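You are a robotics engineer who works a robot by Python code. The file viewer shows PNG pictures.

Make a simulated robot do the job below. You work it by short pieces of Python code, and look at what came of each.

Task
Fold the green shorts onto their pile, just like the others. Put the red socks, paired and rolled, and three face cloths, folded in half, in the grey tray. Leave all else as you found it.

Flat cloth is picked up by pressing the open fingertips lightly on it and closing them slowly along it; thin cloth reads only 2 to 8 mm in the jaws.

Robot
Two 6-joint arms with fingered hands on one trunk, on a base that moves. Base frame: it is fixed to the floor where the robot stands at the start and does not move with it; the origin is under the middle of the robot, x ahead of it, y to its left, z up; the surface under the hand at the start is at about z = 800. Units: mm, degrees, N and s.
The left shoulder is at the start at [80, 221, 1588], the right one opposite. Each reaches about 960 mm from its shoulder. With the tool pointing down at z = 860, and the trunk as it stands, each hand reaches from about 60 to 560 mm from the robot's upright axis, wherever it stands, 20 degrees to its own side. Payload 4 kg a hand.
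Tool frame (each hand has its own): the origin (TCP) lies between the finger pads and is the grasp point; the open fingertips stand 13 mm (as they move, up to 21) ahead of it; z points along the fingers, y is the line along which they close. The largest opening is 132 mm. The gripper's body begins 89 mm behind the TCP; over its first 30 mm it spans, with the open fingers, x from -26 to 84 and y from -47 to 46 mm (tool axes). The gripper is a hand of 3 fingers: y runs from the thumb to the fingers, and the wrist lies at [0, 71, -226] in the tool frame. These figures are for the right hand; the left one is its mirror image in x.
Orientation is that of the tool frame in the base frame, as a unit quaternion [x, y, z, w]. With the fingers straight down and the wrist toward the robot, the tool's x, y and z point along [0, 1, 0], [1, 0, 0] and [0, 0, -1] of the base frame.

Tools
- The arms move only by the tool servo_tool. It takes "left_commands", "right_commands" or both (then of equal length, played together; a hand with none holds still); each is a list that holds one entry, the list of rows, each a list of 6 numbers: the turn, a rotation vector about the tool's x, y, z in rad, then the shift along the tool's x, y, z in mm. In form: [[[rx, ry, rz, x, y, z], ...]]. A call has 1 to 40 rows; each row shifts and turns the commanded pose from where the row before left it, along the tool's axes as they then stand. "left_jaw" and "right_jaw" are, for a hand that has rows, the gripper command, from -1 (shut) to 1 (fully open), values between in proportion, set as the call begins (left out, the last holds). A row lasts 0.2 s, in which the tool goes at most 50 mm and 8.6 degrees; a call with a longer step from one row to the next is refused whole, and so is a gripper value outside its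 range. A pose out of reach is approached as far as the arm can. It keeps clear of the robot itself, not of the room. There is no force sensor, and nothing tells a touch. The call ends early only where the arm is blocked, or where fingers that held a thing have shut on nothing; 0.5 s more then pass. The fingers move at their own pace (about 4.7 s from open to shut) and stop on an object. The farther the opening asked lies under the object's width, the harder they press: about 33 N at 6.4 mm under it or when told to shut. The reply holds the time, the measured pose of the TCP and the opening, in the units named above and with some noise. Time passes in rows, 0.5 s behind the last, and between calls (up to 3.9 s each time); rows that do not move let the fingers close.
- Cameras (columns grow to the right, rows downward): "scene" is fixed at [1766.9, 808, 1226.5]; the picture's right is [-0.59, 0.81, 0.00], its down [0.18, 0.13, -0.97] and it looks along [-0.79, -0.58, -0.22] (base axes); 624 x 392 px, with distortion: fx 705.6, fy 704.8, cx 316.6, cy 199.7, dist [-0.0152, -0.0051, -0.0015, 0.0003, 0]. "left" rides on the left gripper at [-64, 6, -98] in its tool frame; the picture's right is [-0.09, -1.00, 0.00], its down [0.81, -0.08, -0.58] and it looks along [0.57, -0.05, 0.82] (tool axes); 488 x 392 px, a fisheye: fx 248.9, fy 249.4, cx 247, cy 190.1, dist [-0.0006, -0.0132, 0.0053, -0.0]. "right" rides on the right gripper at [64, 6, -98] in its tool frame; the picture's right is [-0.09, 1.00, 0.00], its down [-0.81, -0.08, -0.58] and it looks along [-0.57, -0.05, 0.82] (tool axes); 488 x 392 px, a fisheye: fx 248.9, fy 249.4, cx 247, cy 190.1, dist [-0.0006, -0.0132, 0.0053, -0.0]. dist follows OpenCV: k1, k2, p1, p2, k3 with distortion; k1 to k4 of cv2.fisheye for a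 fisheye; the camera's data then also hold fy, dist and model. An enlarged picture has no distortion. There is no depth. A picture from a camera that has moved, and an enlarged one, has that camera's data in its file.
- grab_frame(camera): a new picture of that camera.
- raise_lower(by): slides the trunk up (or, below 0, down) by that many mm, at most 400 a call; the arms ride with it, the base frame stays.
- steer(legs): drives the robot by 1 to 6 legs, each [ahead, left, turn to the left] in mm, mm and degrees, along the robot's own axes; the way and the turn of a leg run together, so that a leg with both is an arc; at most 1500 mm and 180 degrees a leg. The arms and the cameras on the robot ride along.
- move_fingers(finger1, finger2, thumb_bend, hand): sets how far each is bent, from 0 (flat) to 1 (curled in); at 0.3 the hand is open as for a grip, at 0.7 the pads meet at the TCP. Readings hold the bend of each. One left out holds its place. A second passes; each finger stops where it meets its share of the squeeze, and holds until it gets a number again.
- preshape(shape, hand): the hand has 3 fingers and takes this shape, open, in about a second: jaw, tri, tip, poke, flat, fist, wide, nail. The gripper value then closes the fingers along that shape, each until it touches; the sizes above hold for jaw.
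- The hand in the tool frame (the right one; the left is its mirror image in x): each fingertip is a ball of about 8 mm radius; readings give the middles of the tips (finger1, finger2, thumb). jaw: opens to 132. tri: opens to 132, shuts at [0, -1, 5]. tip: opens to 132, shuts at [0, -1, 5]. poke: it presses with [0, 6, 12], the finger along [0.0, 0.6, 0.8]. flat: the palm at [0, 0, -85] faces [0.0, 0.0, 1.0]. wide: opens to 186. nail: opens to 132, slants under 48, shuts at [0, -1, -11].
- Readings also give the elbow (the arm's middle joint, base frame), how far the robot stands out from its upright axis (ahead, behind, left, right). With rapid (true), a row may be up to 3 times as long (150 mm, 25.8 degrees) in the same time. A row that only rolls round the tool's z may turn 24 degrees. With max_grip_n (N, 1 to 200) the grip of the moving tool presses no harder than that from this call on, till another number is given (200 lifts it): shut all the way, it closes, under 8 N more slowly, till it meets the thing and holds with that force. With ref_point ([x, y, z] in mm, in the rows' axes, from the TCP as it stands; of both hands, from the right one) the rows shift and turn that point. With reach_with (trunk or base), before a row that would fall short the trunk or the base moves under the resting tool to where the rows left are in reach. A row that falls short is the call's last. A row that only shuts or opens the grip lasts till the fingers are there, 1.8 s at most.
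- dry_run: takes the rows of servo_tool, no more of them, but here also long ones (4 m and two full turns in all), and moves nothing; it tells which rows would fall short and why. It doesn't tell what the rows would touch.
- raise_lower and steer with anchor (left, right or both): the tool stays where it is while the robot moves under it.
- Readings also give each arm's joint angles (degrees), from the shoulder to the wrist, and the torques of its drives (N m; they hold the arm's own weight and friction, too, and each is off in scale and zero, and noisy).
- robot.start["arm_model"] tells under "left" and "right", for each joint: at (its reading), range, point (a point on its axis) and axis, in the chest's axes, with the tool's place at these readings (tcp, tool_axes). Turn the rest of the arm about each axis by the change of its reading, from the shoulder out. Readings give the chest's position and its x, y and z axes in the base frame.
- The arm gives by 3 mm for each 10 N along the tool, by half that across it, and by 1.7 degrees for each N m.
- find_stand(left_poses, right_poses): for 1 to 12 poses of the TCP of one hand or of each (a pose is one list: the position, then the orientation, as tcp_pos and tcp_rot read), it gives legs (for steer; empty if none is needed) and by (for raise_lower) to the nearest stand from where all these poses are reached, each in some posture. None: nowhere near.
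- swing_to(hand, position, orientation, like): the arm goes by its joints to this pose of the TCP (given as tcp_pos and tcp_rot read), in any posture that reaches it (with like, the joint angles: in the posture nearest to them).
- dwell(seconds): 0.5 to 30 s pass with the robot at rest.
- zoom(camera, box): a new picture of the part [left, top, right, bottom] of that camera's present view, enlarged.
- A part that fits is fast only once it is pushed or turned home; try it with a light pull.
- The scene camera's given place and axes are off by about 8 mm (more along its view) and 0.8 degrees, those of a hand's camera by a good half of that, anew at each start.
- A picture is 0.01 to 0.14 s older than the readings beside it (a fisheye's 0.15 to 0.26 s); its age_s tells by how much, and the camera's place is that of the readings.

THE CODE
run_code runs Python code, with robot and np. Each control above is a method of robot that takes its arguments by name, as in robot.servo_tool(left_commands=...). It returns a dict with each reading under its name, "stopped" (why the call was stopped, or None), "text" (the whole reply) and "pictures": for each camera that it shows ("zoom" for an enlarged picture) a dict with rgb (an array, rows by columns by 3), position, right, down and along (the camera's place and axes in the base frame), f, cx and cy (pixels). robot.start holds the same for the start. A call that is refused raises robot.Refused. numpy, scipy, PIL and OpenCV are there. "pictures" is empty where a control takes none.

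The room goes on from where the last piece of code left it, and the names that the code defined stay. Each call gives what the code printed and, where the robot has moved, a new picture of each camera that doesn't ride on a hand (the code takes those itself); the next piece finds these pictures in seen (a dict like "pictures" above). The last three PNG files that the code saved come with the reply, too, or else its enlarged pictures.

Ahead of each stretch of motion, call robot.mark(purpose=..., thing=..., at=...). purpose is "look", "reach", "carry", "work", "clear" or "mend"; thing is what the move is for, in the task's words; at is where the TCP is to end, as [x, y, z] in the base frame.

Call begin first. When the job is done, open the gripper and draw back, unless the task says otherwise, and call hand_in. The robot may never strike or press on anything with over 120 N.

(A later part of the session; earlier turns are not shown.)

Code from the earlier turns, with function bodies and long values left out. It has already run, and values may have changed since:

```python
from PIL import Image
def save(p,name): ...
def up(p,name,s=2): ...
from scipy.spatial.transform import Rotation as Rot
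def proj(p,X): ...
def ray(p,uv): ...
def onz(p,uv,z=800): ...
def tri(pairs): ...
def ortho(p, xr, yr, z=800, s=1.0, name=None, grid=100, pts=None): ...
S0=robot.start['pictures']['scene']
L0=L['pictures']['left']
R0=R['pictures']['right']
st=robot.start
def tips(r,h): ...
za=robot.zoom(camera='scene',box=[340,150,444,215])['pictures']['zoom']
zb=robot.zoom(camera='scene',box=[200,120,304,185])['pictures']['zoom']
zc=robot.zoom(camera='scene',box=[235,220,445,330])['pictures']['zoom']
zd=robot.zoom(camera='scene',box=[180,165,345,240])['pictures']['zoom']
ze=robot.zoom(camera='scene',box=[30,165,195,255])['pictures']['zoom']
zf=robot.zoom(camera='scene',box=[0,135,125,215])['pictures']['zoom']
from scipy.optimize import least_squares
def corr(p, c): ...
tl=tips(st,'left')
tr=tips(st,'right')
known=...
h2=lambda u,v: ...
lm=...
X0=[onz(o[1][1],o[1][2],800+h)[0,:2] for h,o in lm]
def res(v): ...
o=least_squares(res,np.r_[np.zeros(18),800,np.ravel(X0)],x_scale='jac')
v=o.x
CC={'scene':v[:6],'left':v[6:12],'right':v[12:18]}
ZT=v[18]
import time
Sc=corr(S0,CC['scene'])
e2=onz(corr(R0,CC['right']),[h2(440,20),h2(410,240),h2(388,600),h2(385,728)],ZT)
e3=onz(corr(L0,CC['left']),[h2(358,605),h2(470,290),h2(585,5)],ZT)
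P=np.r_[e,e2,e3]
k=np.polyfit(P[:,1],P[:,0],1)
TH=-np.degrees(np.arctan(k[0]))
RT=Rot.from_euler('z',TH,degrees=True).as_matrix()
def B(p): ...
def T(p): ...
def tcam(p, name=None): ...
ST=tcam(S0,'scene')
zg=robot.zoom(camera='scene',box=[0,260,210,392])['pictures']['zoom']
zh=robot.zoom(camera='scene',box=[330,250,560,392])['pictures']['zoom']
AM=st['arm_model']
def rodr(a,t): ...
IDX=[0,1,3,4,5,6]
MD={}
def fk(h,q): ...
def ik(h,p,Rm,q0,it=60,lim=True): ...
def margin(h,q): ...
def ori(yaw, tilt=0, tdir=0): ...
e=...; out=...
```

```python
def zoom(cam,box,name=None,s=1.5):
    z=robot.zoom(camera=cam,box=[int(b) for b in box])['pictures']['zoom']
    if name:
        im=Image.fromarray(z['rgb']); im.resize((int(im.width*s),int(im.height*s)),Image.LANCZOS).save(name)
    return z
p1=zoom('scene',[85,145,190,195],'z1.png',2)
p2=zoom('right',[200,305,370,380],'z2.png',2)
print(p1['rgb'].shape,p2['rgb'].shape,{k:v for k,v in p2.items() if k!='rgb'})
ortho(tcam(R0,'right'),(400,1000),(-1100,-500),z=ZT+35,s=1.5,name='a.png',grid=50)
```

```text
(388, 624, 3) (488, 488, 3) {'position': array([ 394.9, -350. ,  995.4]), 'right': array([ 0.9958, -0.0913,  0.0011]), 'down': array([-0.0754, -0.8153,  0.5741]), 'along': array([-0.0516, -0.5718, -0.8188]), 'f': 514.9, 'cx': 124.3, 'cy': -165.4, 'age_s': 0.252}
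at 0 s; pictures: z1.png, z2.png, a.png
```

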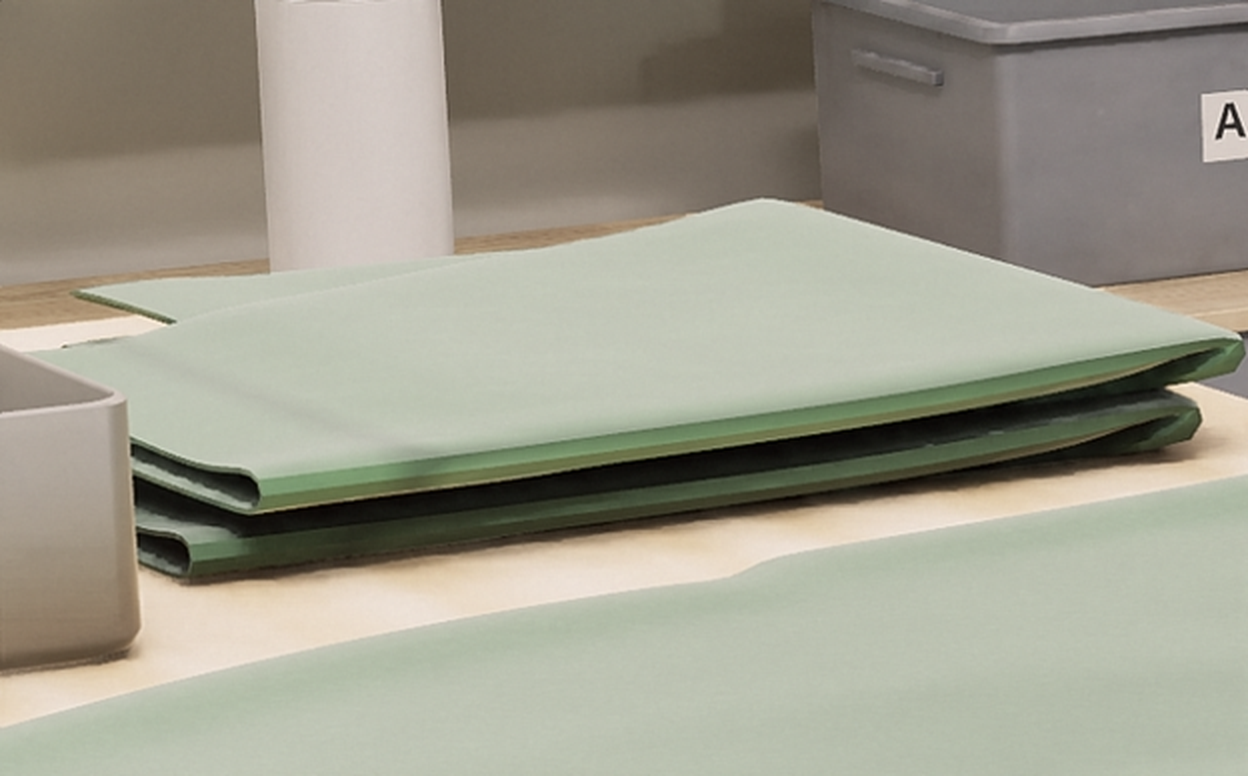

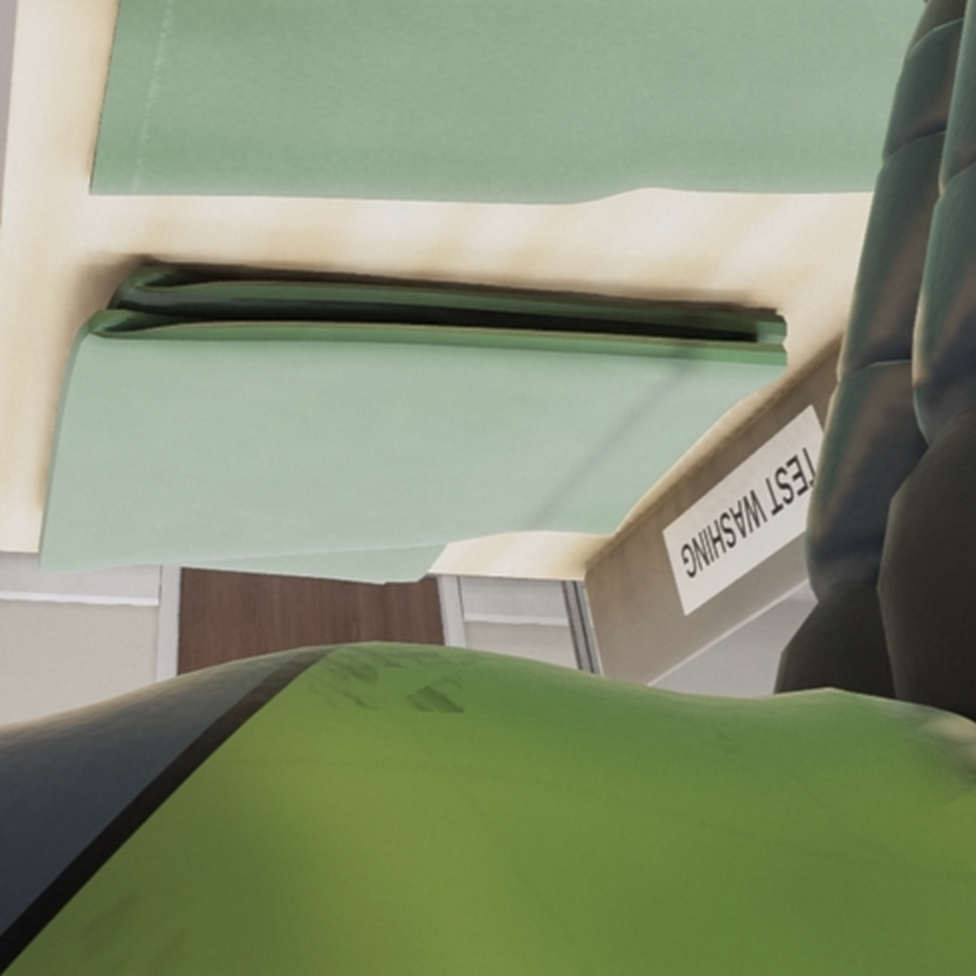

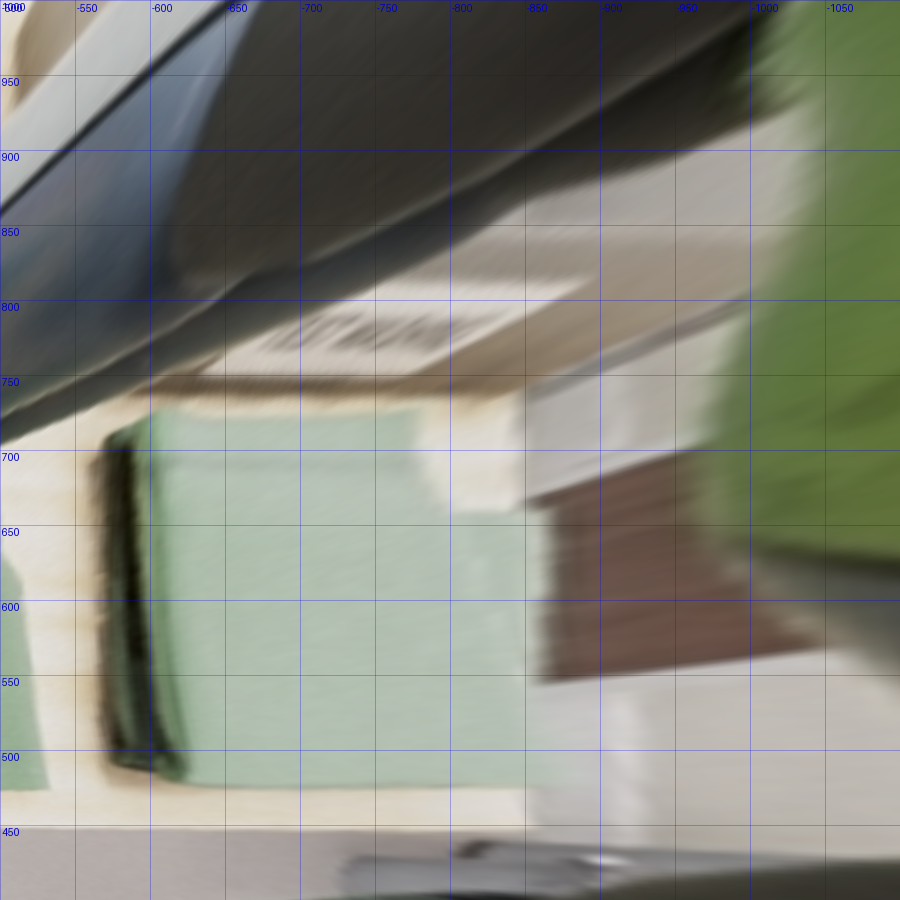

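```python
P1=tcam(p1,'scene');P2=tcam(p2,'right')
for n,a,b in [('top near-left',(1238,338),(92,335)),('top far-left',(255,478),(785,365)),('top near-right',(765,198),(40,568)),('leg corner',(75,292),(425,578)),('bot far-left',(187,545),(785,322)),('bot near-left',(1198,415),(135,275)),('seam left',(440,455),(700,358))]:
    print(n,tri([(P1,h2(*a)),(P2,h2(*b))]))
print('waist right',onz(P2,[h2(618,532),h2(525,530)],833))
print('bottom on table',onz(P1,[h2(185,578),h2(1175,447)],ZT))
ZF=tcam(zf,'scene')
c=onz(ZF,[(476,276),(0,340)],ZT);print('tray foot',c)
for z in (855,860,865,870): print(z,onz(ZF,[(472,173),(0,231),(238,80),(0,98)],z))
ZE=tcam(ze,'scene');ZD=tcam(zd,'scene')
print('waist',onz(ZE,[(86,182),(331,322)],ZT+2),'hem',onz(ZD,[(592,260),(300,305)],ZT+3))
```

```text
top near-left (array([ 483.3, -642.1,  829.8]), [0.5, 0.5])
top far-left (array([ 747.1, -633.1,  825.1]), [1.2, 1.2])
top near-right (array([ 479.4, -924.6,  825.7]), [1.4, 1.4])
leg corner (array([ 682.3, -914.6,  822. ]), [0.7, 0.7])
bot far-left (array([ 760.5, -641.9,  807.4]), [3.1, 3.1])
bot near-left (array([ 496.8, -638.1,  811.1]), [1.5, 1.5])
seam left (array([ 706.2, -622.3,  828.7]), [0.1, 0.1])
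waist right [[ 737.8 -789.1  833. ]
 [ 695.1 -794.3  833. ]]
bottom on table [[ 759.8 -648.8  801. ]
 [ 495.1 -656.   801. ]]
tray foot [[ 799.  -581.2  801. ]
 [1050.9 -577.5  801. ]]
855 [[  789.4  -603.    855. ]
 [ 1043.   -589.8   855. ]
 [  791.4  -995.1   855. ]
 [  933.5 -1009.3   855. ]]
860 [[ 798.9 -577.9  860. ]
 [1049.1 -564.9  860. ]
 [ 800.9 -964.6  860. ]
 [ 941.  -978.6  860. ]]
865 [[ 808.4 -552.8  865. ]
 [1055.1 -539.9  865. ]
 [ 810.4 -934.2  865. ]
 [ 948.6 -948.   865. ]]
870 [[ 817.9 -527.7  870. ]
 [1061.2 -515.   870. ]
 [ 819.9 -903.7  870. ]
 [ 956.2 -917.3  870. ]]
waist [[ 951.2 -474.   803. ]
 [ 950.2  -83.2  803. ]] hem [[469.7  35.9 804. ]
 [669.5  14.1 804. ]]
at 0 s; pictures: none, as the robot has not moved
```

```python
def Rz(d): return Rot.from_euler('z',d,degrees=True).as_matrix()
def tochest(stand,p,Rm):
    u,v,hd,zc=stand; M=Rz(hd); return M.T@(np.asarray(p,float)-[u,v,zc])-[3,0,0],M.T@Rm
SEED={'left':[[0,20,70,0,-80,0],[0,30,60,45,-70,90],[0,30,60,-45,-70,-90],[0,50,40,20,-40,140],[0,50,40,-20,-40,-140]],}
SEED['right']=SEED['left']
def best_ik(h,p,Rm,q0=None):
    if q0 is not None:
        q,e=ik(h,p,Rm,q0)
        if e<1: return q,e
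    best=(None,1e9)
    for s in SEED[h]:
        q,e=ik(h,p,Rm,s,it=40)
        if e<best[1]: best=(q,e)
        if e<1: break
    return best
def caps(h,q):
    x,Rr,A,Pp=fk(h,q); sh,el,wr=Pp[1],Pp[2],Pp[4]; palm=x+Rr@[0,0,-125]
    cam=x+Rr@[64 if h=='right' else -64,6,-105]
    return [(sh,el,62),(el,wr,52),(wr,palm,50),(palm,x,35),(cam,cam+1,25)]
def segd(a,b,c,d):
    t=np.linspace(0,1,9)[:,None]; P=a+(b-a)*t; w=d-c; s=np.clip((P-c)@w/(w@w),0,1)[:,None]; return np.linalg.norm(P-(c+w*s),axis=1).min()
def clear(ql,qr):
    return min(segd(a,b,c,d)-r-s for a,b,r in caps('left',ql) for c,d,s in caps('right',qr))
def evalpath(stand,PL,PR,verbose=False):
    ql=qr=None; worst=[1e9,1e9,0,1e9]
    for i,((pl,Rl),(pr,Rr)) in enumerate(zip(PL,PR)):
        s=stand[i] if isinstance(stand,list) else stand
        ql,el=best_ik('left',*tochest(s,pl,Rl),ql); qr,er=best_ik('right',*tochest(s,pr,Rr),qr)
        m=min(margin('left',ql).min(),margin('right',qr).min()); c=clear(ql,qr)
        ez=min(fk('left',ql)[3][2][2],fk('right',qr)[3][2][2])+s[3]
        worst=[min(worst[0],m),min(worst[1],c),max(worst[2],el,er),min(worst[3],ez)]
        if verbose: print(i,ql.round(),round(el),qr.round(),round(er),'clear',round(c),'elbow z',round(ez))
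        elif max(el,er)>1: break
    return np.round(worst,1)
def foldpath(u,v0,yaw,ts=(0,.5,1),tilt=25,vc=-274):
    r=v0-vc; return [([u,vc+r*np.cos(np.pi*t),815+0.62*r*np.sin(np.pi*t)],ori(yaw,tilt*t,90)) for t in ts]
t0=time.time();out=[]
for hd in (-30,-15,0,15,30):
  for u0 in (260,320):
    for v0 in (-100,-200,-300,-400,-500):
      for zc_ in (1350,1450):
        for near in (['left'] if hd>0 else ['right'] if hd<0 else ['left','right']):
          for yn in (90,-90):
            for yf in (90,-90):
              N=foldpath(505,5,yn,(0,1));F=foldpath(905,-95,yf,(0,1))
              w=evalpath((u0,v0,hd,zc_),*((N,F) if near=='left' else (F,N)))
              if w[2]<1: out.append((w[1],w[0],w[3],hd,u0,v0,zc_,near,yn,yf))
print(time.time()-t0)
for o_ in sorted(out,reverse=True)[:25]: print(o_)
```

```text
26.681941509246826
(np.float64(19.2), np.float64(7.6), np.float64(1073.9), 30, 260, -300, 1450, 'left', 90, -90)
(np.float64(13.1), np.float64(5.1), np.float64(1080.4), 30, 320, -300, 1450, 'left', 90, -90)
(np.float64(2.3), np.float64(0.2), np.float64(982.8), -30, 320, -300, 1350, 'right', 90, 90)
(np.float64(-4.7), np.float64(0.5), np.float64(976.4), -30, 260, -400, 1350, 'right', -90, 90)
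(np.float64(-5.4), np.float64(8.0), np.float64(1101.4), -15, 320, -400, 1450, 'right', -90, 90)
(np.float64(-6.4), np.float64(2.5), np.float64(1093.7), 15, 320, -300, 1450, 'left', 90, -90)
(np.float64(-8.7), np.float64(5.1), np.float64(1079.2), 30, 320, -300, 1450, 'left', 90, 90)
(np.float64(-11.3), np.float64(0.7), np.float64(1078.7), -30, 320, -200, 1450, 'right', 90, 90)
(np.float64(-20.6), np.float64(5.1), np.float64(1013.2), 0, 260, -200, 1350, 'left', 90, -90)
(np.float64(-24.5), np.float64(0.1), np.float64(1008.7), 15, 320, -200, 1350, 'left', 90, -90)
(np.float64(-27.6), np.float64(0.4), np.float64(1002.0), -15, 320, -400, 1350, 'right', -90, 90)
(np.float64(-31.9), np.float64(4.7), np.float64(988.6), -15, 260, -400, 1350, 'right', -90, 90)
(np.float64(-42.4), np.float64(2.2), np.float64(1030.7), 0, 320, -200, 1350, 'left', 90, -90)
(np.float64(-47.6), np.float64(1.9), np.float64(989.3), -15, 260, -300, 1350, 'right', 90, 90)
(np.float64(-58.6), np.float64(2.2), np.float64(1012.9), 0, 320, -200, 1350, 'left', 90, 90)
at 0 s; pictures: none, as the robot has not moved
```

```python
out=[]
for hd in (15,25):
  for u0 in (260,300):
    for va,vb in ((-150,-400),(-200,-450),(-250,-450),(-200,-400),(-250,-500)):
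      for zc_ in (1380,1430,1480):
          for yn in (90,-90):
            for yf in (90,-90):
              N=foldpath(505,5,yn,(0,1));F=foldpath(905,-95,yf,(0,1))
              w=evalpath([(u0,va,hd,zc_),(u0,vb,hd,zc_)],N,F)
              if w[2]<1: out.append((*w[[1,0,3]].tolist(),hd,u0,va,vb,zc_,yn,yf))
for o_ in sorted(out,key=lambda o:-min(o[0]/4,o[1]))[:20]: print(o_)
```

```text
(61.6, 23.6, 1115.5, 15, 260, -200, -450, 1480, 90, -90)
(56.1, 22.0, 1118.4, 15, 260, -200, -400, 1480, 90, -90)
(55.9, 22.0, 1119.4, 15, 260, -150, -400, 1480, 90, -90)
(43.3, 14.9, 1104.4, 15, 300, -250, -500, 1480, 90, -90)
(37.3, 16.8, 1107.4, 25, 260, -250, -500, 1480, 90, -90)
(23.8, 23.4, 1109.3, 25, 260, -200, -450, 1480, 90, -90)
(23.8, 16.8, 1107.4, 25, 260, -250, -450, 1480, 90, -90)
(23.7, 19.9, 1110.8, 15, 300, -200, -450, 1480, 90, -90)
(23.6, 14.9, 1110.8, 15, 300, -250, -450, 1480, 90, -90)
(23.3, 24.4, 1109.8, 25, 260, -150, -400, 1480, 90, -90)
(23.3, 23.4, 1109.3, 25, 260, -200, -400, 1480, 90, -90)
(18.8, 16.0, 1106.9, 25, 300, -250, -500, 1480, 90, -90)
(15.7, 17.2, 1123.8, 15, 300, -150, -400, 1480, 90, -90)
(15.6, 17.2, 1123.8, 15, 300, -200, -400, 1480, 90, -90)
(12.1, 9.5, 1056.2, 15, 260, -250, -500, 1430, 90, -90)
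(7.0, 24.4, 1109.8, 25, 260, -150, -400, 1480, 90, 90)
(2.6, 17.2, 1123.8, 15, 300, -150, -400, 1480, 90, 90)
(2.2, 16.0, 1114.6, 25, 300, -250, -450, 1480, 90, -90)
(2.0, 23.4, 1115.6, 25, 300, -200, -450, 1480, 90, -90)
(1.9, 8.5, 1054.1, 15, 300, -250, -500, 1430, 90, -90)
at 0 s; pictures: none, as the robot has not moved
```

```python
from scipy.interpolate import PchipInterpolator
from scipy.spatial.transform import RotationSpline, Slerp
G={'r':st,'cmd':{}}
HS=('left','right')
def pose(h,r=None):
    r=r or G['r']; return T(r[h+'_tcp_pos']),RT.T@Rot.from_quat(r[h+'_tcp_rot']).as_matrix()
def stand(r=None):
    r=r or G['r']; x,y,hd=r['robot x, y, heading']; p=T([x,y,0]); return (p[0],p[1],hd-TH,r['chest position'][2])
def jq(h): return np.array(G['r'][h+'_joint angles'])[IDX]
def desc(Rm):
    z=Rm[:,2]; tilt=np.degrees(np.arccos(np.clip(-z[2],-1,1))); td=np.degrees(np.arctan2(z[1],z[0]))
    M=ori(0,tilt,td)@ori(0).T; y=M.T@Rm[:,1]; return round(np.degrees(np.arctan2(y[1],y[0])),1),round(tilt,1),round(td)
def status(r=None):
    r=r or G['r']
    print('t',r['time_s'],'stopped',r['stopped'],'stand',np.round(stand(r),1))
    for h in HS:
        p,Rm=pose(h,r); print(' ',h,p.round(1),'ori',*desc(Rm),'gap',r[h+'_finger_gap'],'q',np.array(r[h+'_joint angles'])[IDX].round(),'tipz',T(tips(r,h))[:,2].round(1))
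def upd(r,reset=False):
    G['r']=r
    if reset or r['stopped']: G['cmd']={}
    if r['stopped']: print('STOPPED',r['stopped'],r['text'][:400])
    return r
def cur(h): return G['cmd'].get(h) or pose(h)
def sample(W,speed=40,rot=7.5,ramp=2.5,start=None):
    # W: {hand:[(pos,R),...]} equal length; returns {hand:[poses]}
    W={h:[(start or {}).get(h) or cur(h)]+[(np.asarray(p,float),Rm) for p,Rm in w] for h,w in W.items()}
    n=len(next(iter(W.values())))
    d=[max(max(np.linalg.norm(w[i+1][0]-w[i][0])/speed,np.degrees(Rot.from_matrix(w[i][1].T@w[i+1][1]).magnitude())/rot) for w in W.values())+1e-3 for i in range(n-1)]
    k=np.r_[0,np.cumsum(d)]; s=np.linspace(0,k[-1],400); F={}
    for h,w in W.items(): F[h]=(PchipInterpolator(k,np.array([a for a,b in w])),Slerp(k,Rot.from_matrix(np.array([b for a,b in w]))))
    c=np.max([np.maximum(np.linalg.norm(np.diff(f(s),axis=0),axis=1)/speed,np.degrees((g(s[:-1]).inv()*g(s[1:])).magnitude())/rot) for f,g in F.values()],0)+1e-7
    c=np.r_[0,np.cumsum(c)]; N=max(1,int(np.ceil(c[-1]+(ramp if c[-1]>1 else 0))))
    wt=np.array([min(1,(i+.7)/max(ramp,.1),(N-i-.3)/max(ramp,.1)) for i in range(N)]); t=np.cumsum(wt)/wt.sum()*c[-1]
    ss=np.clip(np.interp(t,c,s),0,k[-1])
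    return {h:[(f(x),g(x).as_matrix()) for x in ss] for h,(f,g) in F.items()}
def torows(h,ps):
    p,Rm=cur(h); rows=[]
    for p2,R2 in ps:
        rows.append([*Rot.from_matrix(Rm.T@R2).as_rotvec(),*(Rm.T@(p2-p))]); p,Rm=p2,R2
    return [[float(x) for x in r] for r in rows]
def check(PS,s=None,q=None,quiet=False):
    s=s or stand(); q=dict(q or {h:jq(h) for h in HS}); n=len(next(iter(PS.values()))); worst=dict(err=0,marg=999,clear=999,jump=0,elbz=9999); bad=[]
    for i in range(n):
        for h in PS:
            q2,e=ik(h,*tochest(s,*PS[h][i]),q[h]); worst['jump']=max(worst['jump'],np.abs(q2-q[h]).max()); q[h]=q2
            worst['err']=max(worst['err'],e); worst['marg']=min(worst['marg'],margin(h,q2).min()); worst['elbz']=min(worst['elbz'],fk(h,q2)[3][2][2]+s[3])
            if e>2: bad.append((h[0],i,round(e),'abcdef'[margin(h,q2).argmin()]))
        worst['clear']=min(worst['clear'],clear(q['left'],q['right']))
    if not quiet: print('check',n,'rows',{k:round(float(v),1) for k,v in worst.items()},bad[:8],{h:q[h].round().tolist() for h in PS})
    return worst,q
def dry(PS):
    r=robot.dry_run(**{h+'_commands':[torows(h,ps[:40])] for h,ps in PS.items()}); print('dry:',r['text'][:600]); return r
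def jawv(gap): return float(np.clip(gap/66-1,-1,1))
def play(PS,jaw=None,show=True,**kw):
    n=len(next(iter(PS.values()))); nc=int(np.ceil(n/40)); step=int(np.ceil(n/nc))
    for i in range(0,n,step):
        a={h+'_commands':[torows(h,ps[i:i+step])] for h,ps in PS.items()}
        if i==0 and jaw: a.update({h+'_jaw':jawv(g) for h,g in jaw.items()})
        r=robot.servo_tool(**a,**kw)
        for h,ps in PS.items(): G['cmd'][h]=ps[i:i+step][-1]
        upd(r)
        if r['stopped']: break
    if show: status()
    return r
def mark(purpose,thing,at): robot.mark(purpose=purpose,thing=thing,at=[float(x) for x in B(at).round()])
def drive(*targets,**kw):
    s=stand()[:3]; legs=[]
    for u,v,hd in targets:
        d=Rz(s[2]).T@[u-s[0],v-s[1],0]; dh=hd-s[2]
        if abs(dh)>0.5:   # arc: body-frame travel that gives this chord
            a=np.radians(dh); d=Rz(-dh/2)@d*(a/2)/np.sin(a/2)
        legs.append([float(d[0]),float(d[1]),float(dh)]); s=(u,v,hd)
    r=upd(robot.steer(legs=legs,**kw),True); status(); return r
def lift(by,**kw):
    r=upd(robot.raise_lower(by=float(by),**kw),True); status(); return r
def pic(cam):
    return tcam(robot.grab_frame(camera=cam)['pictures'][cam],cam)
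status()
def rel(sA,sB,p,Rm):
    # pose that, held at stand sA, becomes (p,Rm) at stand sB
    pc,Rc=tochest(sB,p,Rm); M=Rz(sA[2]); return M@(pc+[3,0,0])+[sA[0],sA[1],sA[3]],M@Rc
SA=(260,-200,stand()[2],1480)
preL=([520,0,930],ori(90)); preR=([880,-120,930],ori(-90))
PS=sample({'left':[rel(stand(),SA,*preL)],'right':[rel(stand(),SA,*preR)]})
print(PS['left'][-1][0],PS['right'][-1][0])
check(PS);dry(PS)
```

```text
t 0.0 stopped None stand [ 1.3000e+00 -2.0000e+00  1.5100e+01  1.5874e+03]
  left [445.2 207.5 899.7] ori 15.2 0.0 0 gap 131.7 q [ -16.   21.   54.   11. -113.   17.] tipz [894.9 894.7 895.7]
  right [ 484.4 -295.7  897.7] ori 15.5 0.2 15 gap 131.7 q [  27.    8.   72.  -19. -115.  -30.] tipz [892.1 893.4 893.9]
[ 261.28290704  197.96673919 1037.4       ] [ 621.28290704   77.96673919 1037.4       ]
check 17 rows {'err': 62.8, 'marg': 0.0, 'clear': 221.3, 'jump': 11.1, 'elbz': 1210.7} [('r', 0, 7, 'e'), ('l', 1, 2, 'e'), ('r', 1, 25, 'e'), ('l', 2, 14, 'e'), ('r', 2, 45, 'e'), ('l', 3, 22, 'e'), ('r', 3, 58, 'e'), ('l', 4, 26, 'e')] {'left': [-7.0, -21.0, 124.0, 41.0, -105.0, 92.0], 'right': [-7.0, 23.0, 74.0, 37.0, -82.0, 112.0]}
dry: left hand would fall short: row 3, 4, 5, 6, 7, 8, 9, 10, 11, 12, 13, 14, 16 (row 3: joint 5 at its end (1 is at the shoulder); short by 17.0 mm and 5.0 degrees; another posture of the arm reaches the last pose; with reach_with the robot looks for a place from which the rows are in reach)
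right hand would fall short: row 1, 2, 3, 4, 5, 6, 7, 8, 9, 10, 11, 12, 13, 14, 15, 16, 17 (row 1: joint 5 at its end (1 is at the shoulder); short by 7.0 mm and 2.0 degrees; another posture of the arm reaches the last pose; with reach_with the robot looks for a place from which the rows are in reach)
left fin
at 0 s; pictures: scene
```

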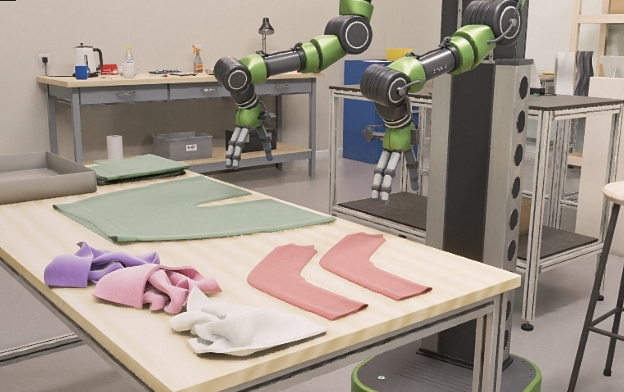

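```python
def fromchest(s,x,Rr):
    M=Rz(s[2]); return M@(x+[3,0,0])+[s[0],s[1],s[3]],M@Rr
def jway(h,goal,n=8,s=None,q0=None,start=None):
    s=s or stand(); p0,R0_=start or cur(h)
    qa,_=ik(h,*tochest(s,p0,R0_),jq(h) if q0 is None else q0,lim=False); qb,e=best_ik(h,*tochest(s,*goal),qa)
    if e>1: print('goal unreachable',h,e,qb)
    w=[fromchest(s,*fk(h,qa+(qb-qa)*t)[:2]) for t in np.linspace(0,1,n+1)[1:-1]]
    return w+[(np.asarray(goal[0],float),goal[1])]
W={'left':jway('left',rel(stand(),SA,*preL)),'right':jway('right',rel(stand(),SA,*preR))}
for h in W: print([(p.round().tolist(),desc(Rm)) for p,Rm in W[h]])
PS=sample(W);check(PS);dry(PS)
```

```text
[([434.0, 214.0, 902.0], (np.float64(24.8), np.float64(3.2), 42)), ([419.0, 220.0, 908.0], (np.float64(34.5), np.float64(5.4), 46)), ([399.0, 223.0, 919.0], (np.float64(44.3), np.float64(6.8), 50)), ([376.0, 224.0, 935.0], (np.float64(54.0), np.float64(7.2), 54)), ([351.0, 222.0, 954.0], (np.float64(63.5), np.float64(6.7), 58)), ([322.0, 217.0, 978.0], (np.float64(72.7), np.float64(5.3), 62)), ([292.0, 209.0, 1005.0], (np.float64(81.6), np.float64(3.0), 65)), ([261.0, 198.0, 1037.0], (np.float64(90.0), np.float64(0.0), 0))]
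[([540.0, -274.0, 907.0], (np.float64(5.2), np.float64(10.8), -27)), ([587.0, -245.0, 921.0], (np.float64(-6.9), np.float64(19.2), -29)), ([622.0, -210.0, 939.0], (np.float64(-20.7), np.float64(24.6), -31)), ([645.0, -167.0, 957.0], (np.float64(-35.4), np.float64(26.6), -35)), ([656.0, -118.0, 974.0], (np.float64(-50.5), np.float64(25.0), -38)), ([656.0, -60.0, 992.0], (np.float64(-65.0), np.float64(19.8), -41)), ([644.0, 6.0, 1012.0], (np.float64(-78.3), np.float64(11.3), -43)), ([621.0, 78.0, 1037.0], (np.float64(-90.0), np.float64(0.0), 0))]
check 19 rows {'err': 0.3, 'marg': 0.5, 'clear': 226.3, 'jump': 8.7, 'elbz': 1210.7} [] {'left': [-7.0, -21.0, 124.0, 41.0, -105.0, 92.0], 'right': [-7.0, 23.0, 74.0, 37.0, -82.0, 112.0]}
dry: every row is in reach
left fingertips at the last pose, as now bent (base frame): [[334.0, 191.0, 1033.0], [311.0, 197.0, 1033.0], [283.0, 50.0, 1034.0]]
right fingertips at the last pose, as now bent (base frame): [[611.0, -163.0, 1033.0], [588.0, -157.0, 1033.0], [639.0, -16.0, 1034.0]]
at 0 s; pictures: scene
```

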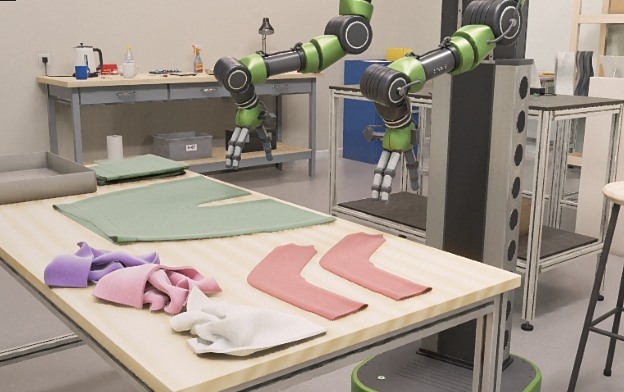

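```python
mark('reach','green shorts',[505,10,815])
play(PS,jaw={'left':60,'right':60})
print(G['r']['left_fingertips'],G['r']['right_fingertips'],G['r']['stands out'])
L1=pic('left');R1=pic('right');up(L1,'l.png');up(R1,'r.png')
```

```text
t 5.2 stopped None stand [ 1.3000e+00 -2.0000e+00  1.5100e+01  1.5874e+03]
  left [ 260.6  198.3 1038.2] ori 90.1 0.1 8 gap 59.6 q [  -7.  -21.  124.   41. -105.   92.] tipz [1032.3 1032.  1034.5]
  right [ 620.8   78.  1037.6] ori -90.1 0.3 -82 gap 59.9 q [ -7.  22.  75.  37. -82. 112.] tipz [1031.9 1032.3 1033.4]
[[-11.6, 37.7, 5.9], [12.1, 37.6, 6.2], [1.2, -39.6, 3.7]] [[12.4, 37.6, 5.9], [-12.4, 38.2, 5.5], [0.2, -38.6, 4.0]] [710.0, 290.0, 300.0, 300.0]
at 5 s; pictures: scene, l.png, r.png
```

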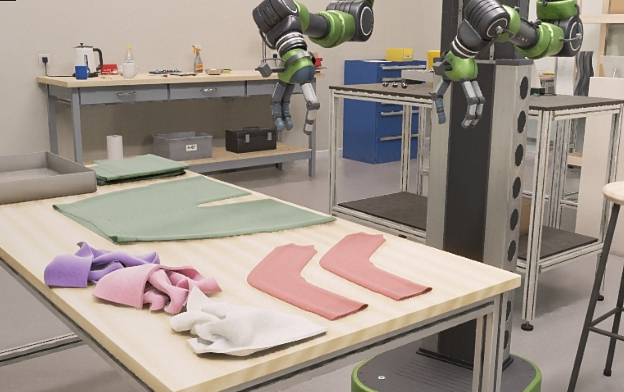

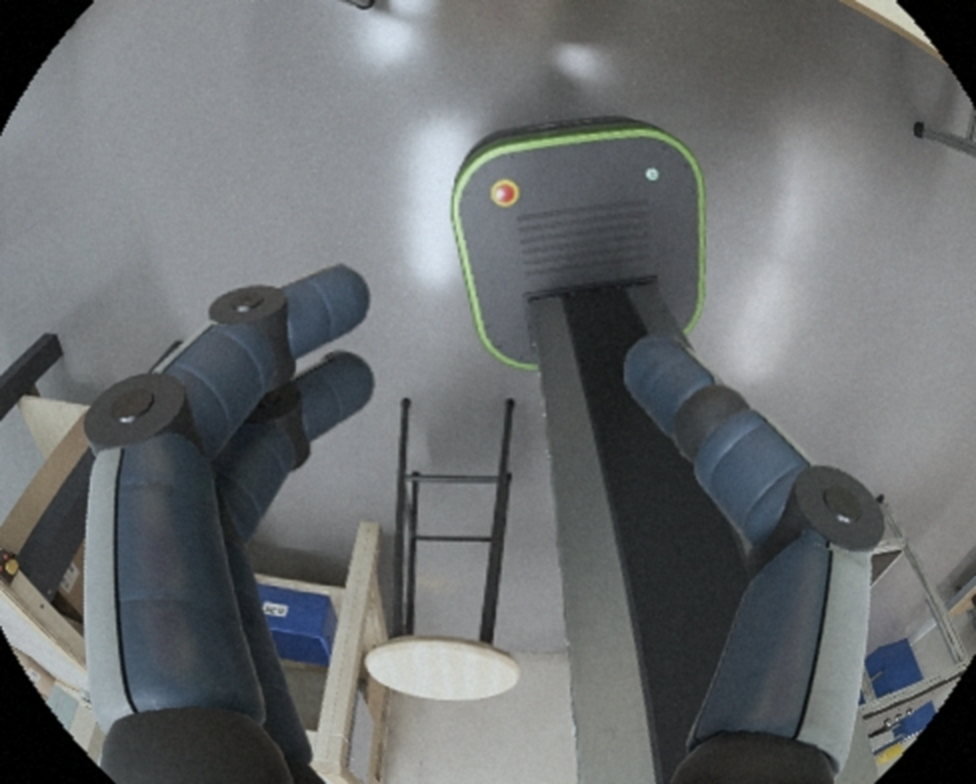

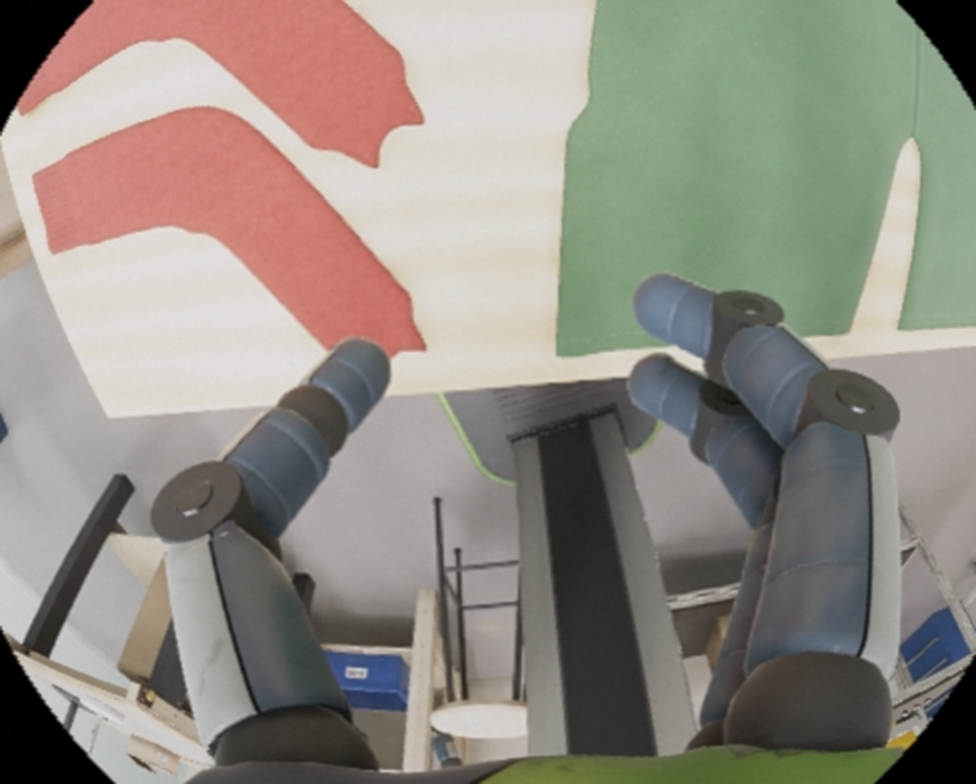

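```python
drive(SA[:3])
L2=pic('left');R2=pic('right');S2=pic('scene')
ortho(R2,(400,1050),(-650,550),z=ZT+4,s=1.1,name='a.png',grid=50)
ortho(L2,(400,700),(-450,450),z=ZT+4,s=1.3,name='b.png',grid=50)
```

```text
t 8.2 stopped None stand [ 254.6 -188.8   15.2 1587.4]
  left [ 514.9    6.  1037.8] ori 89.8 0.2 8 gap 59.6 q [  -7.  -21.  124.   41. -105.   92.] tipz [1032.  1031.6 1034.1]
  right [ 874.9 -115.5 1038.3] ori -90.3 0.3 -82 gap 59.9 q [ -7.  22.  76.  36. -82. 112.] tipz [1032.6 1033.  1034.1]
at 8 s; pictures: scene, a.png, b.png
```

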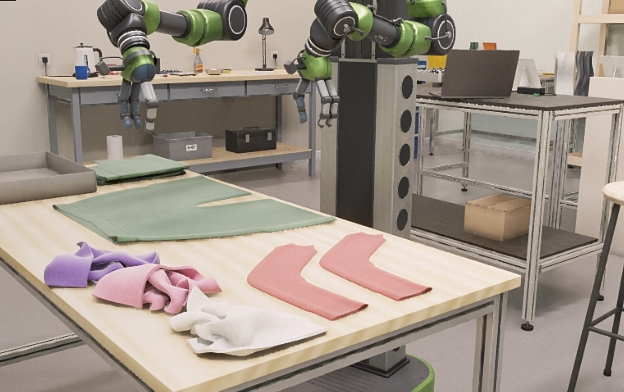

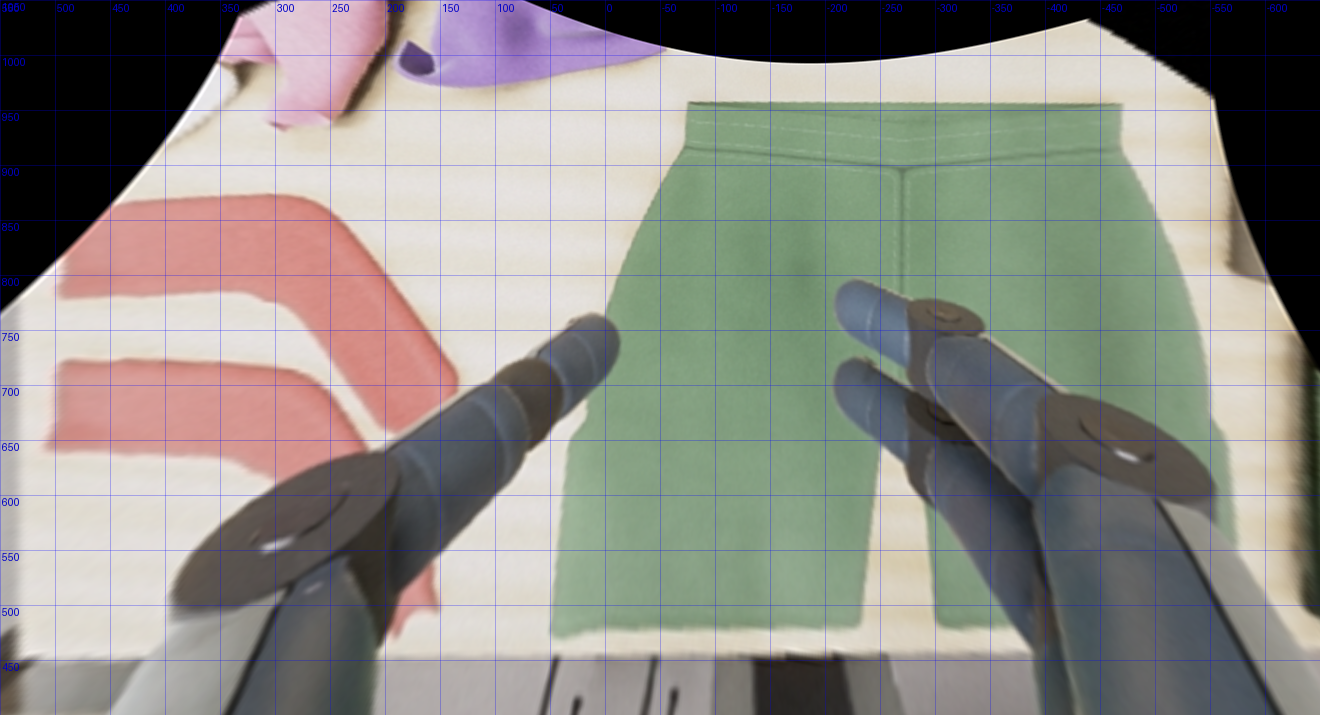

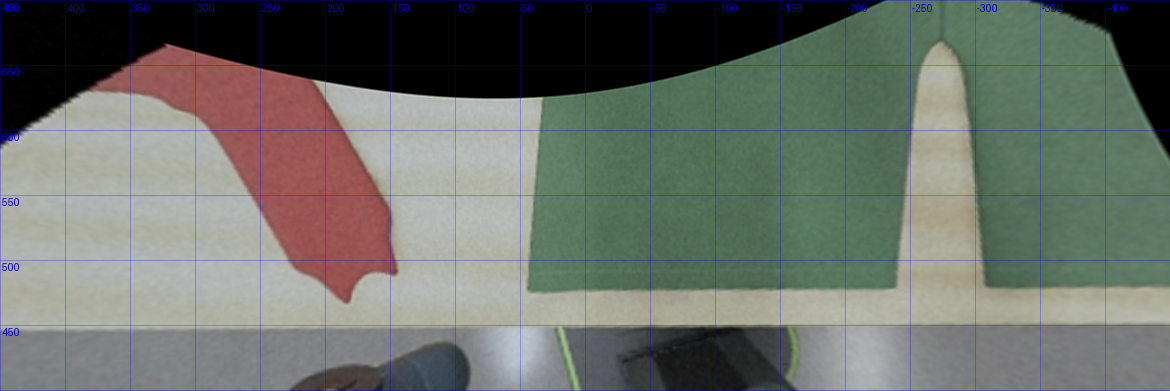

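```python
lift(-107)
gL=np.array([505,42-17,0.]); gR=np.array([915,-75-17,0.])
OL=ori(90);OR=ori(-90,3,-90)
PS=sample({'left':[(gL+[0,0,860],OL),(gL+[0,0,826],OL)],'right':[(gR+[0,0,870],OR),(gR+[0,0,830],OR)]},speed=30)
w,_=check(PS)
if w['err']<2:
    play(PS,jaw={'left':46,'right':46})
    L3=pic('left');R3=pic('right');up(L3,'l.png');up(R3,'r.png')
    print(G['r']['left_joint torques'],G['r']['right_joint torques'],G['r']['left_fingertips'],G['r']['right_fingertips'])
```

```text
t 10.0 stopped None stand [ 254.6 -188.8   15.2 1480.2]
  left [515.4   5.3 931. ] ori 89.9 0.1 8 gap 59.6 q [  -7.  -21.  124.   41. -105.   92.] tipz [925.1 924.8 927.3]
  right [ 875.8 -116.3  931.4] ori -90.3 0.3 -82 gap 59.9 q [ -7.  22.  76.  36. -82. 112.] tipz [925.7 926.1 927.2]
check 7 rows {'err': 0.3, 'marg': 11.0, 'clear': 225.7, 'jump': 9.4, 'elbz': 1116.8} [] {'left': [-3.0, -21.0, 107.0, 39.0, -94.0, 78.0], 'right': [-8.0, 39.0, 30.0, 40.0, -60.0, 96.0]}
t 12.3 stopped None stand [ 254.6 -188.8   15.2 1480.3]
  left [505.   25.6 825.9] ori 89.9 0.1 8 gap 46.2 q [ -2. -22. 107.  39. -95.  77.] tipz [820.7 820.9 822.2]
  right [914.4 -91.5 829.4] ori -89.9 3.0 -91 gap 44.8 q [ -9.  39.  32.  40. -60.  97.] tipz [825.4 824.9 824.2]
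[0.36, 0.53, -0.84, 4.72, 0.48, -0.24, 0.34] [0.41, 18.36, 0.42, 8.29, 0.59, 0.1, -0.03] [[-11.9, 30.4, 5.2], [13.0, 30.9, 5.0], [0.2, -31.4, 3.7]] [[12.7, 30.9, 5.6], [-11.8, 30.6, 6.1], [-0.4, -32.6, 3.5]]
at 12 s; pictures: scene, l.png, r.png
```

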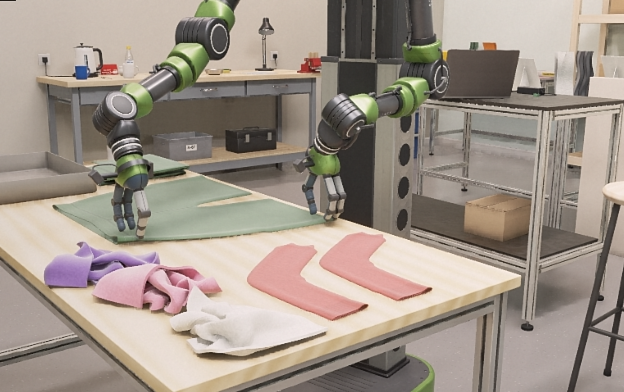

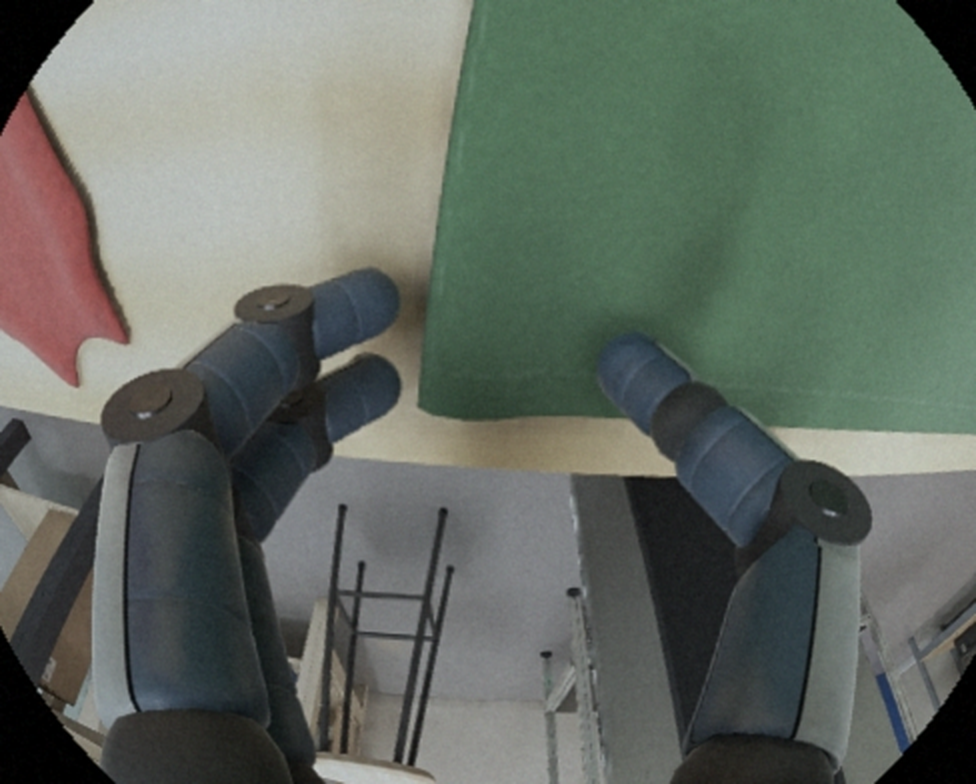

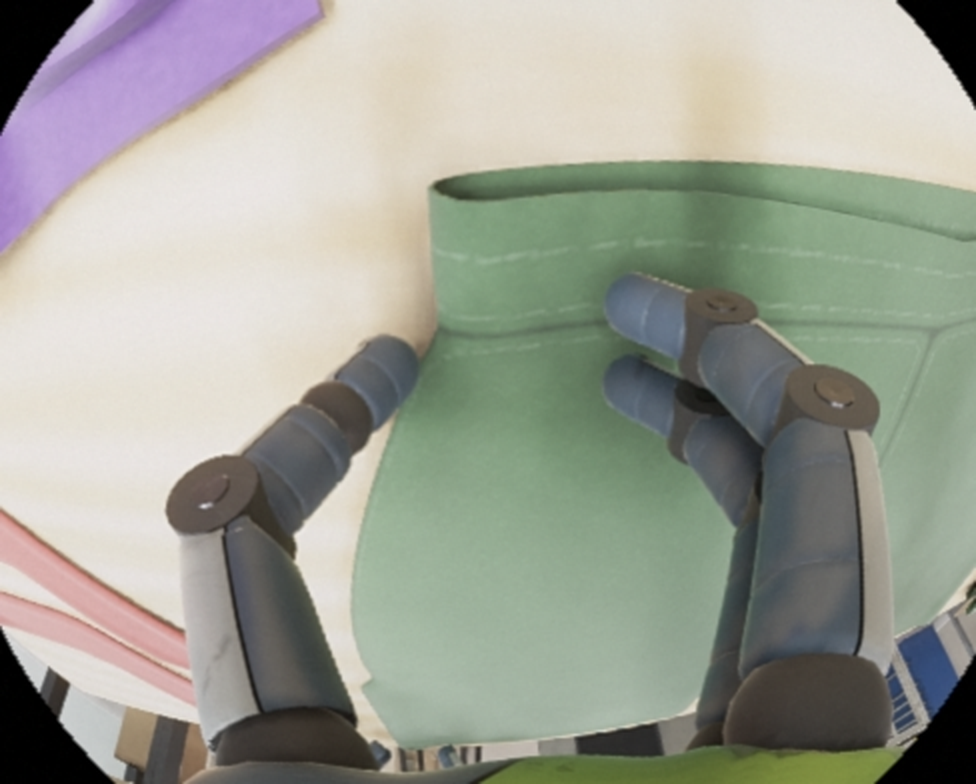

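```python
gR=np.array([921,-89,0.])
PS=sample({'left':[(gL+[0,0,812.5],OL)],'right':[(gR+[0,0,812.5],OR)]},speed=7,ramp=1)
play(PS)
def tq():
    r=G['r']
    for h in HS: print('  ',h,'tq',np.array(r[h+'_joint torques'])[IDX],'tips',r[h+'_fingertips'],'bend',r[h+'_bend'])
tq()
L4=pic('left');R4=pic('right');up(L4,'l.png');up(R4,'r.png')
```

```text
t 13.6 stopped None stand [ 254.6 -188.8   15.2 1480. ]
  left [504.4  25.2 815.8] ori 89.8 0.2 -37 gap 46.2 q [ -2. -22. 105.  39. -93.  76.] tipz [810.6 810.7 812.2]
  right [918.7 -89.5 817.9] ori -89.9 3.0 -91 gap 44.8 q [ -9.  48.  10.  45. -51.  87.] tipz [813.9 813.4 812.7]
   left tq [ 0.59 -0.01  3.93  0.33 -0.25  0.36] tips [[-11.9, 30.4, 5.2], [13.0, 30.9, 5.0], [0.2, -31.4, 3.7]] bend [0.56, 0.56, 0.56]
   right tq [ 0.2  19.18  7.66  0.44 -0.14  0.02] tips [[12.7, 30.9, 5.6], [-11.8, 30.6, 6.1], [-0.4, -32.6, 3.5]] bend [0.56, 0.56, 0.56]
at 14 s; pictures: scene, l.png, r.png
```

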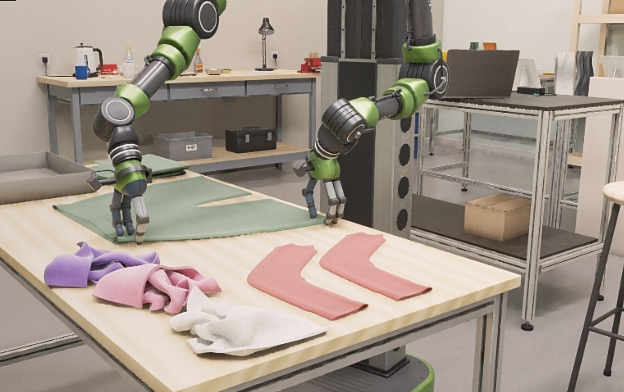

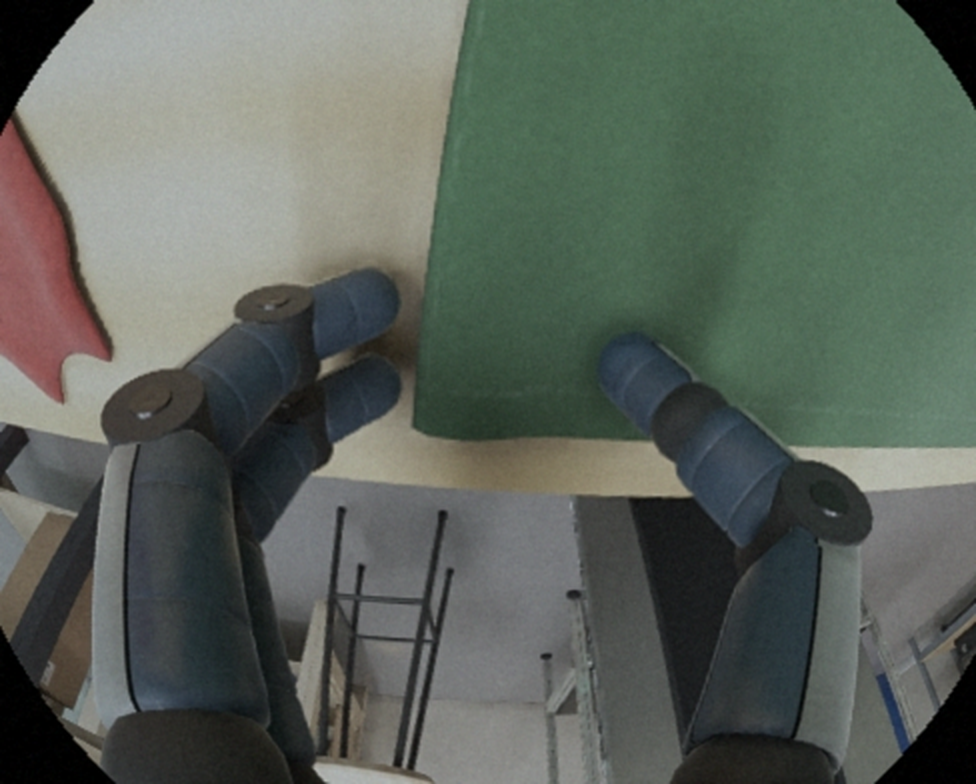

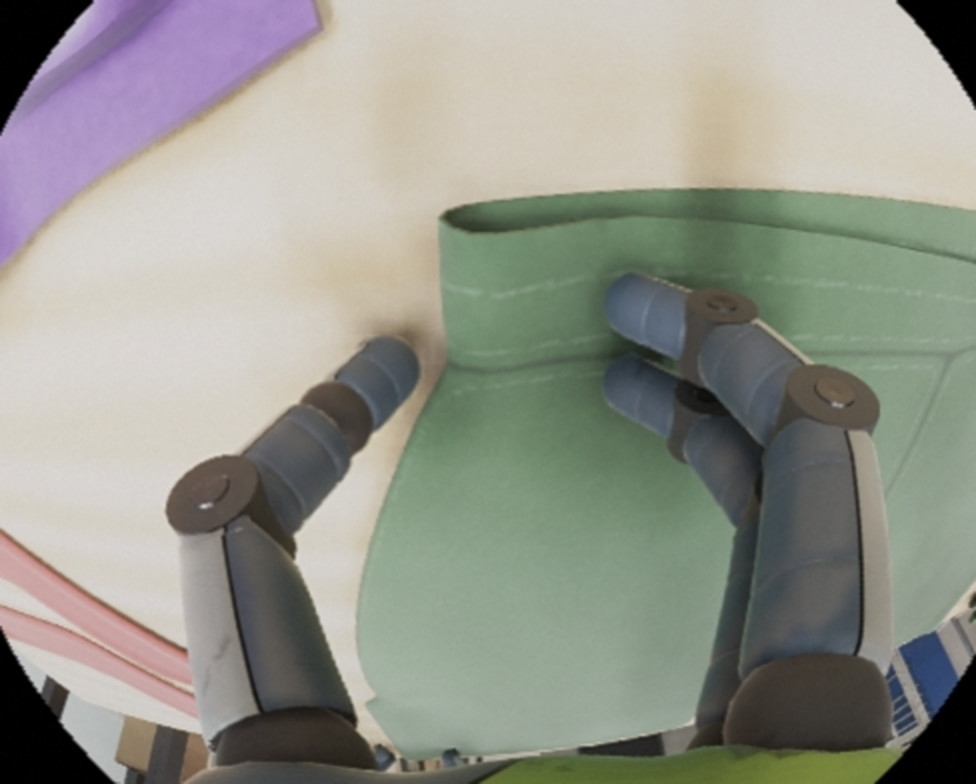

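```python
upd(robot.dwell(seconds=0.5));status();tq()
print(ik('right',*tochest(stand(),*cur('right')),jq('right')))
print(G['r']['chest position'],G['r']['chest axes'])
L4=pic('left');R4=pic('right')
# table height from sock tip seen at two heights and by two cameras
def inv_ortho(p,u,v,z): return proj(p,[u,v,z])
print(tri([(L2,inv_ortho(L2,467,183,ZT+4)),(L4,h2(62,401)),(L3,h2(77,386)),(R1,h2(383,357))]))
print(tri([(L2,inv_ortho(L2,490,145,ZT+4)),(L4,h2(110,360)),(L3,h2(128,342)),(R1,h2(425,350))]))
print(tri([(L2,inv_ortho(L2,476,44,ZT+4)),(L4,h2(414,428)),(L3,h2(419,407)),(R1,h2(557,355))]))
```

```text
t 14.1 stopped None stand [ 254.6 -188.8   15.2 1480. ]
  left [504.5  25.2 816.3] ori 89.9 0.3 -56 gap 44.8 q [ -2. -22. 105.  39. -94.  76.] tipz [811.  811.2 812.7]
  right [918.5 -89.6 817.8] ori -89.9 3.0 -91 gap 44.8 q [ -9.  48.  10.  45. -51.  87.] tipz [813.8 813.3 812.6]
   left tq [ 0.53 -0.35  3.86  0.18 -0.22  0.31] tips [[-11.9, 30.4, 5.2], [13.0, 30.9, 5.0], [0.2, -31.4, 3.7]] bend [0.56, 0.56, 0.57]
   right tq [-0.05 18.88  7.79  0.4  -0.12  0.02] tips [[12.7, 30.9, 5.6], [-11.8, 30.6, 6.1], [-0.4, -32.6, 3.5]] bend [0.56, 0.56, 0.56]
(array([ -8.37738322,  44.44423942,  17.44798146,  42.49795982,
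       -53.73614624,  90.52704338]), np.float64(20.107771731906087))
[198.3, -251.7, 1480.0] [[1.0, -0.0042, -0.002], [0.0042, 1.0, -0.0002], [0.002, 0.0002, 1.0]]
(array([469.7, 186.1, 799.5]), [4.4, 5.6, 5.2, 14.9])
(array([488.2, 148. , 801.5]), [1.6, 2.2, 1.1, 2.9])
(array([477. ,  44.2, 807.8]), [0.5, 1.4, 1.1, 2.8])
at 14 s; pictures: scene
```

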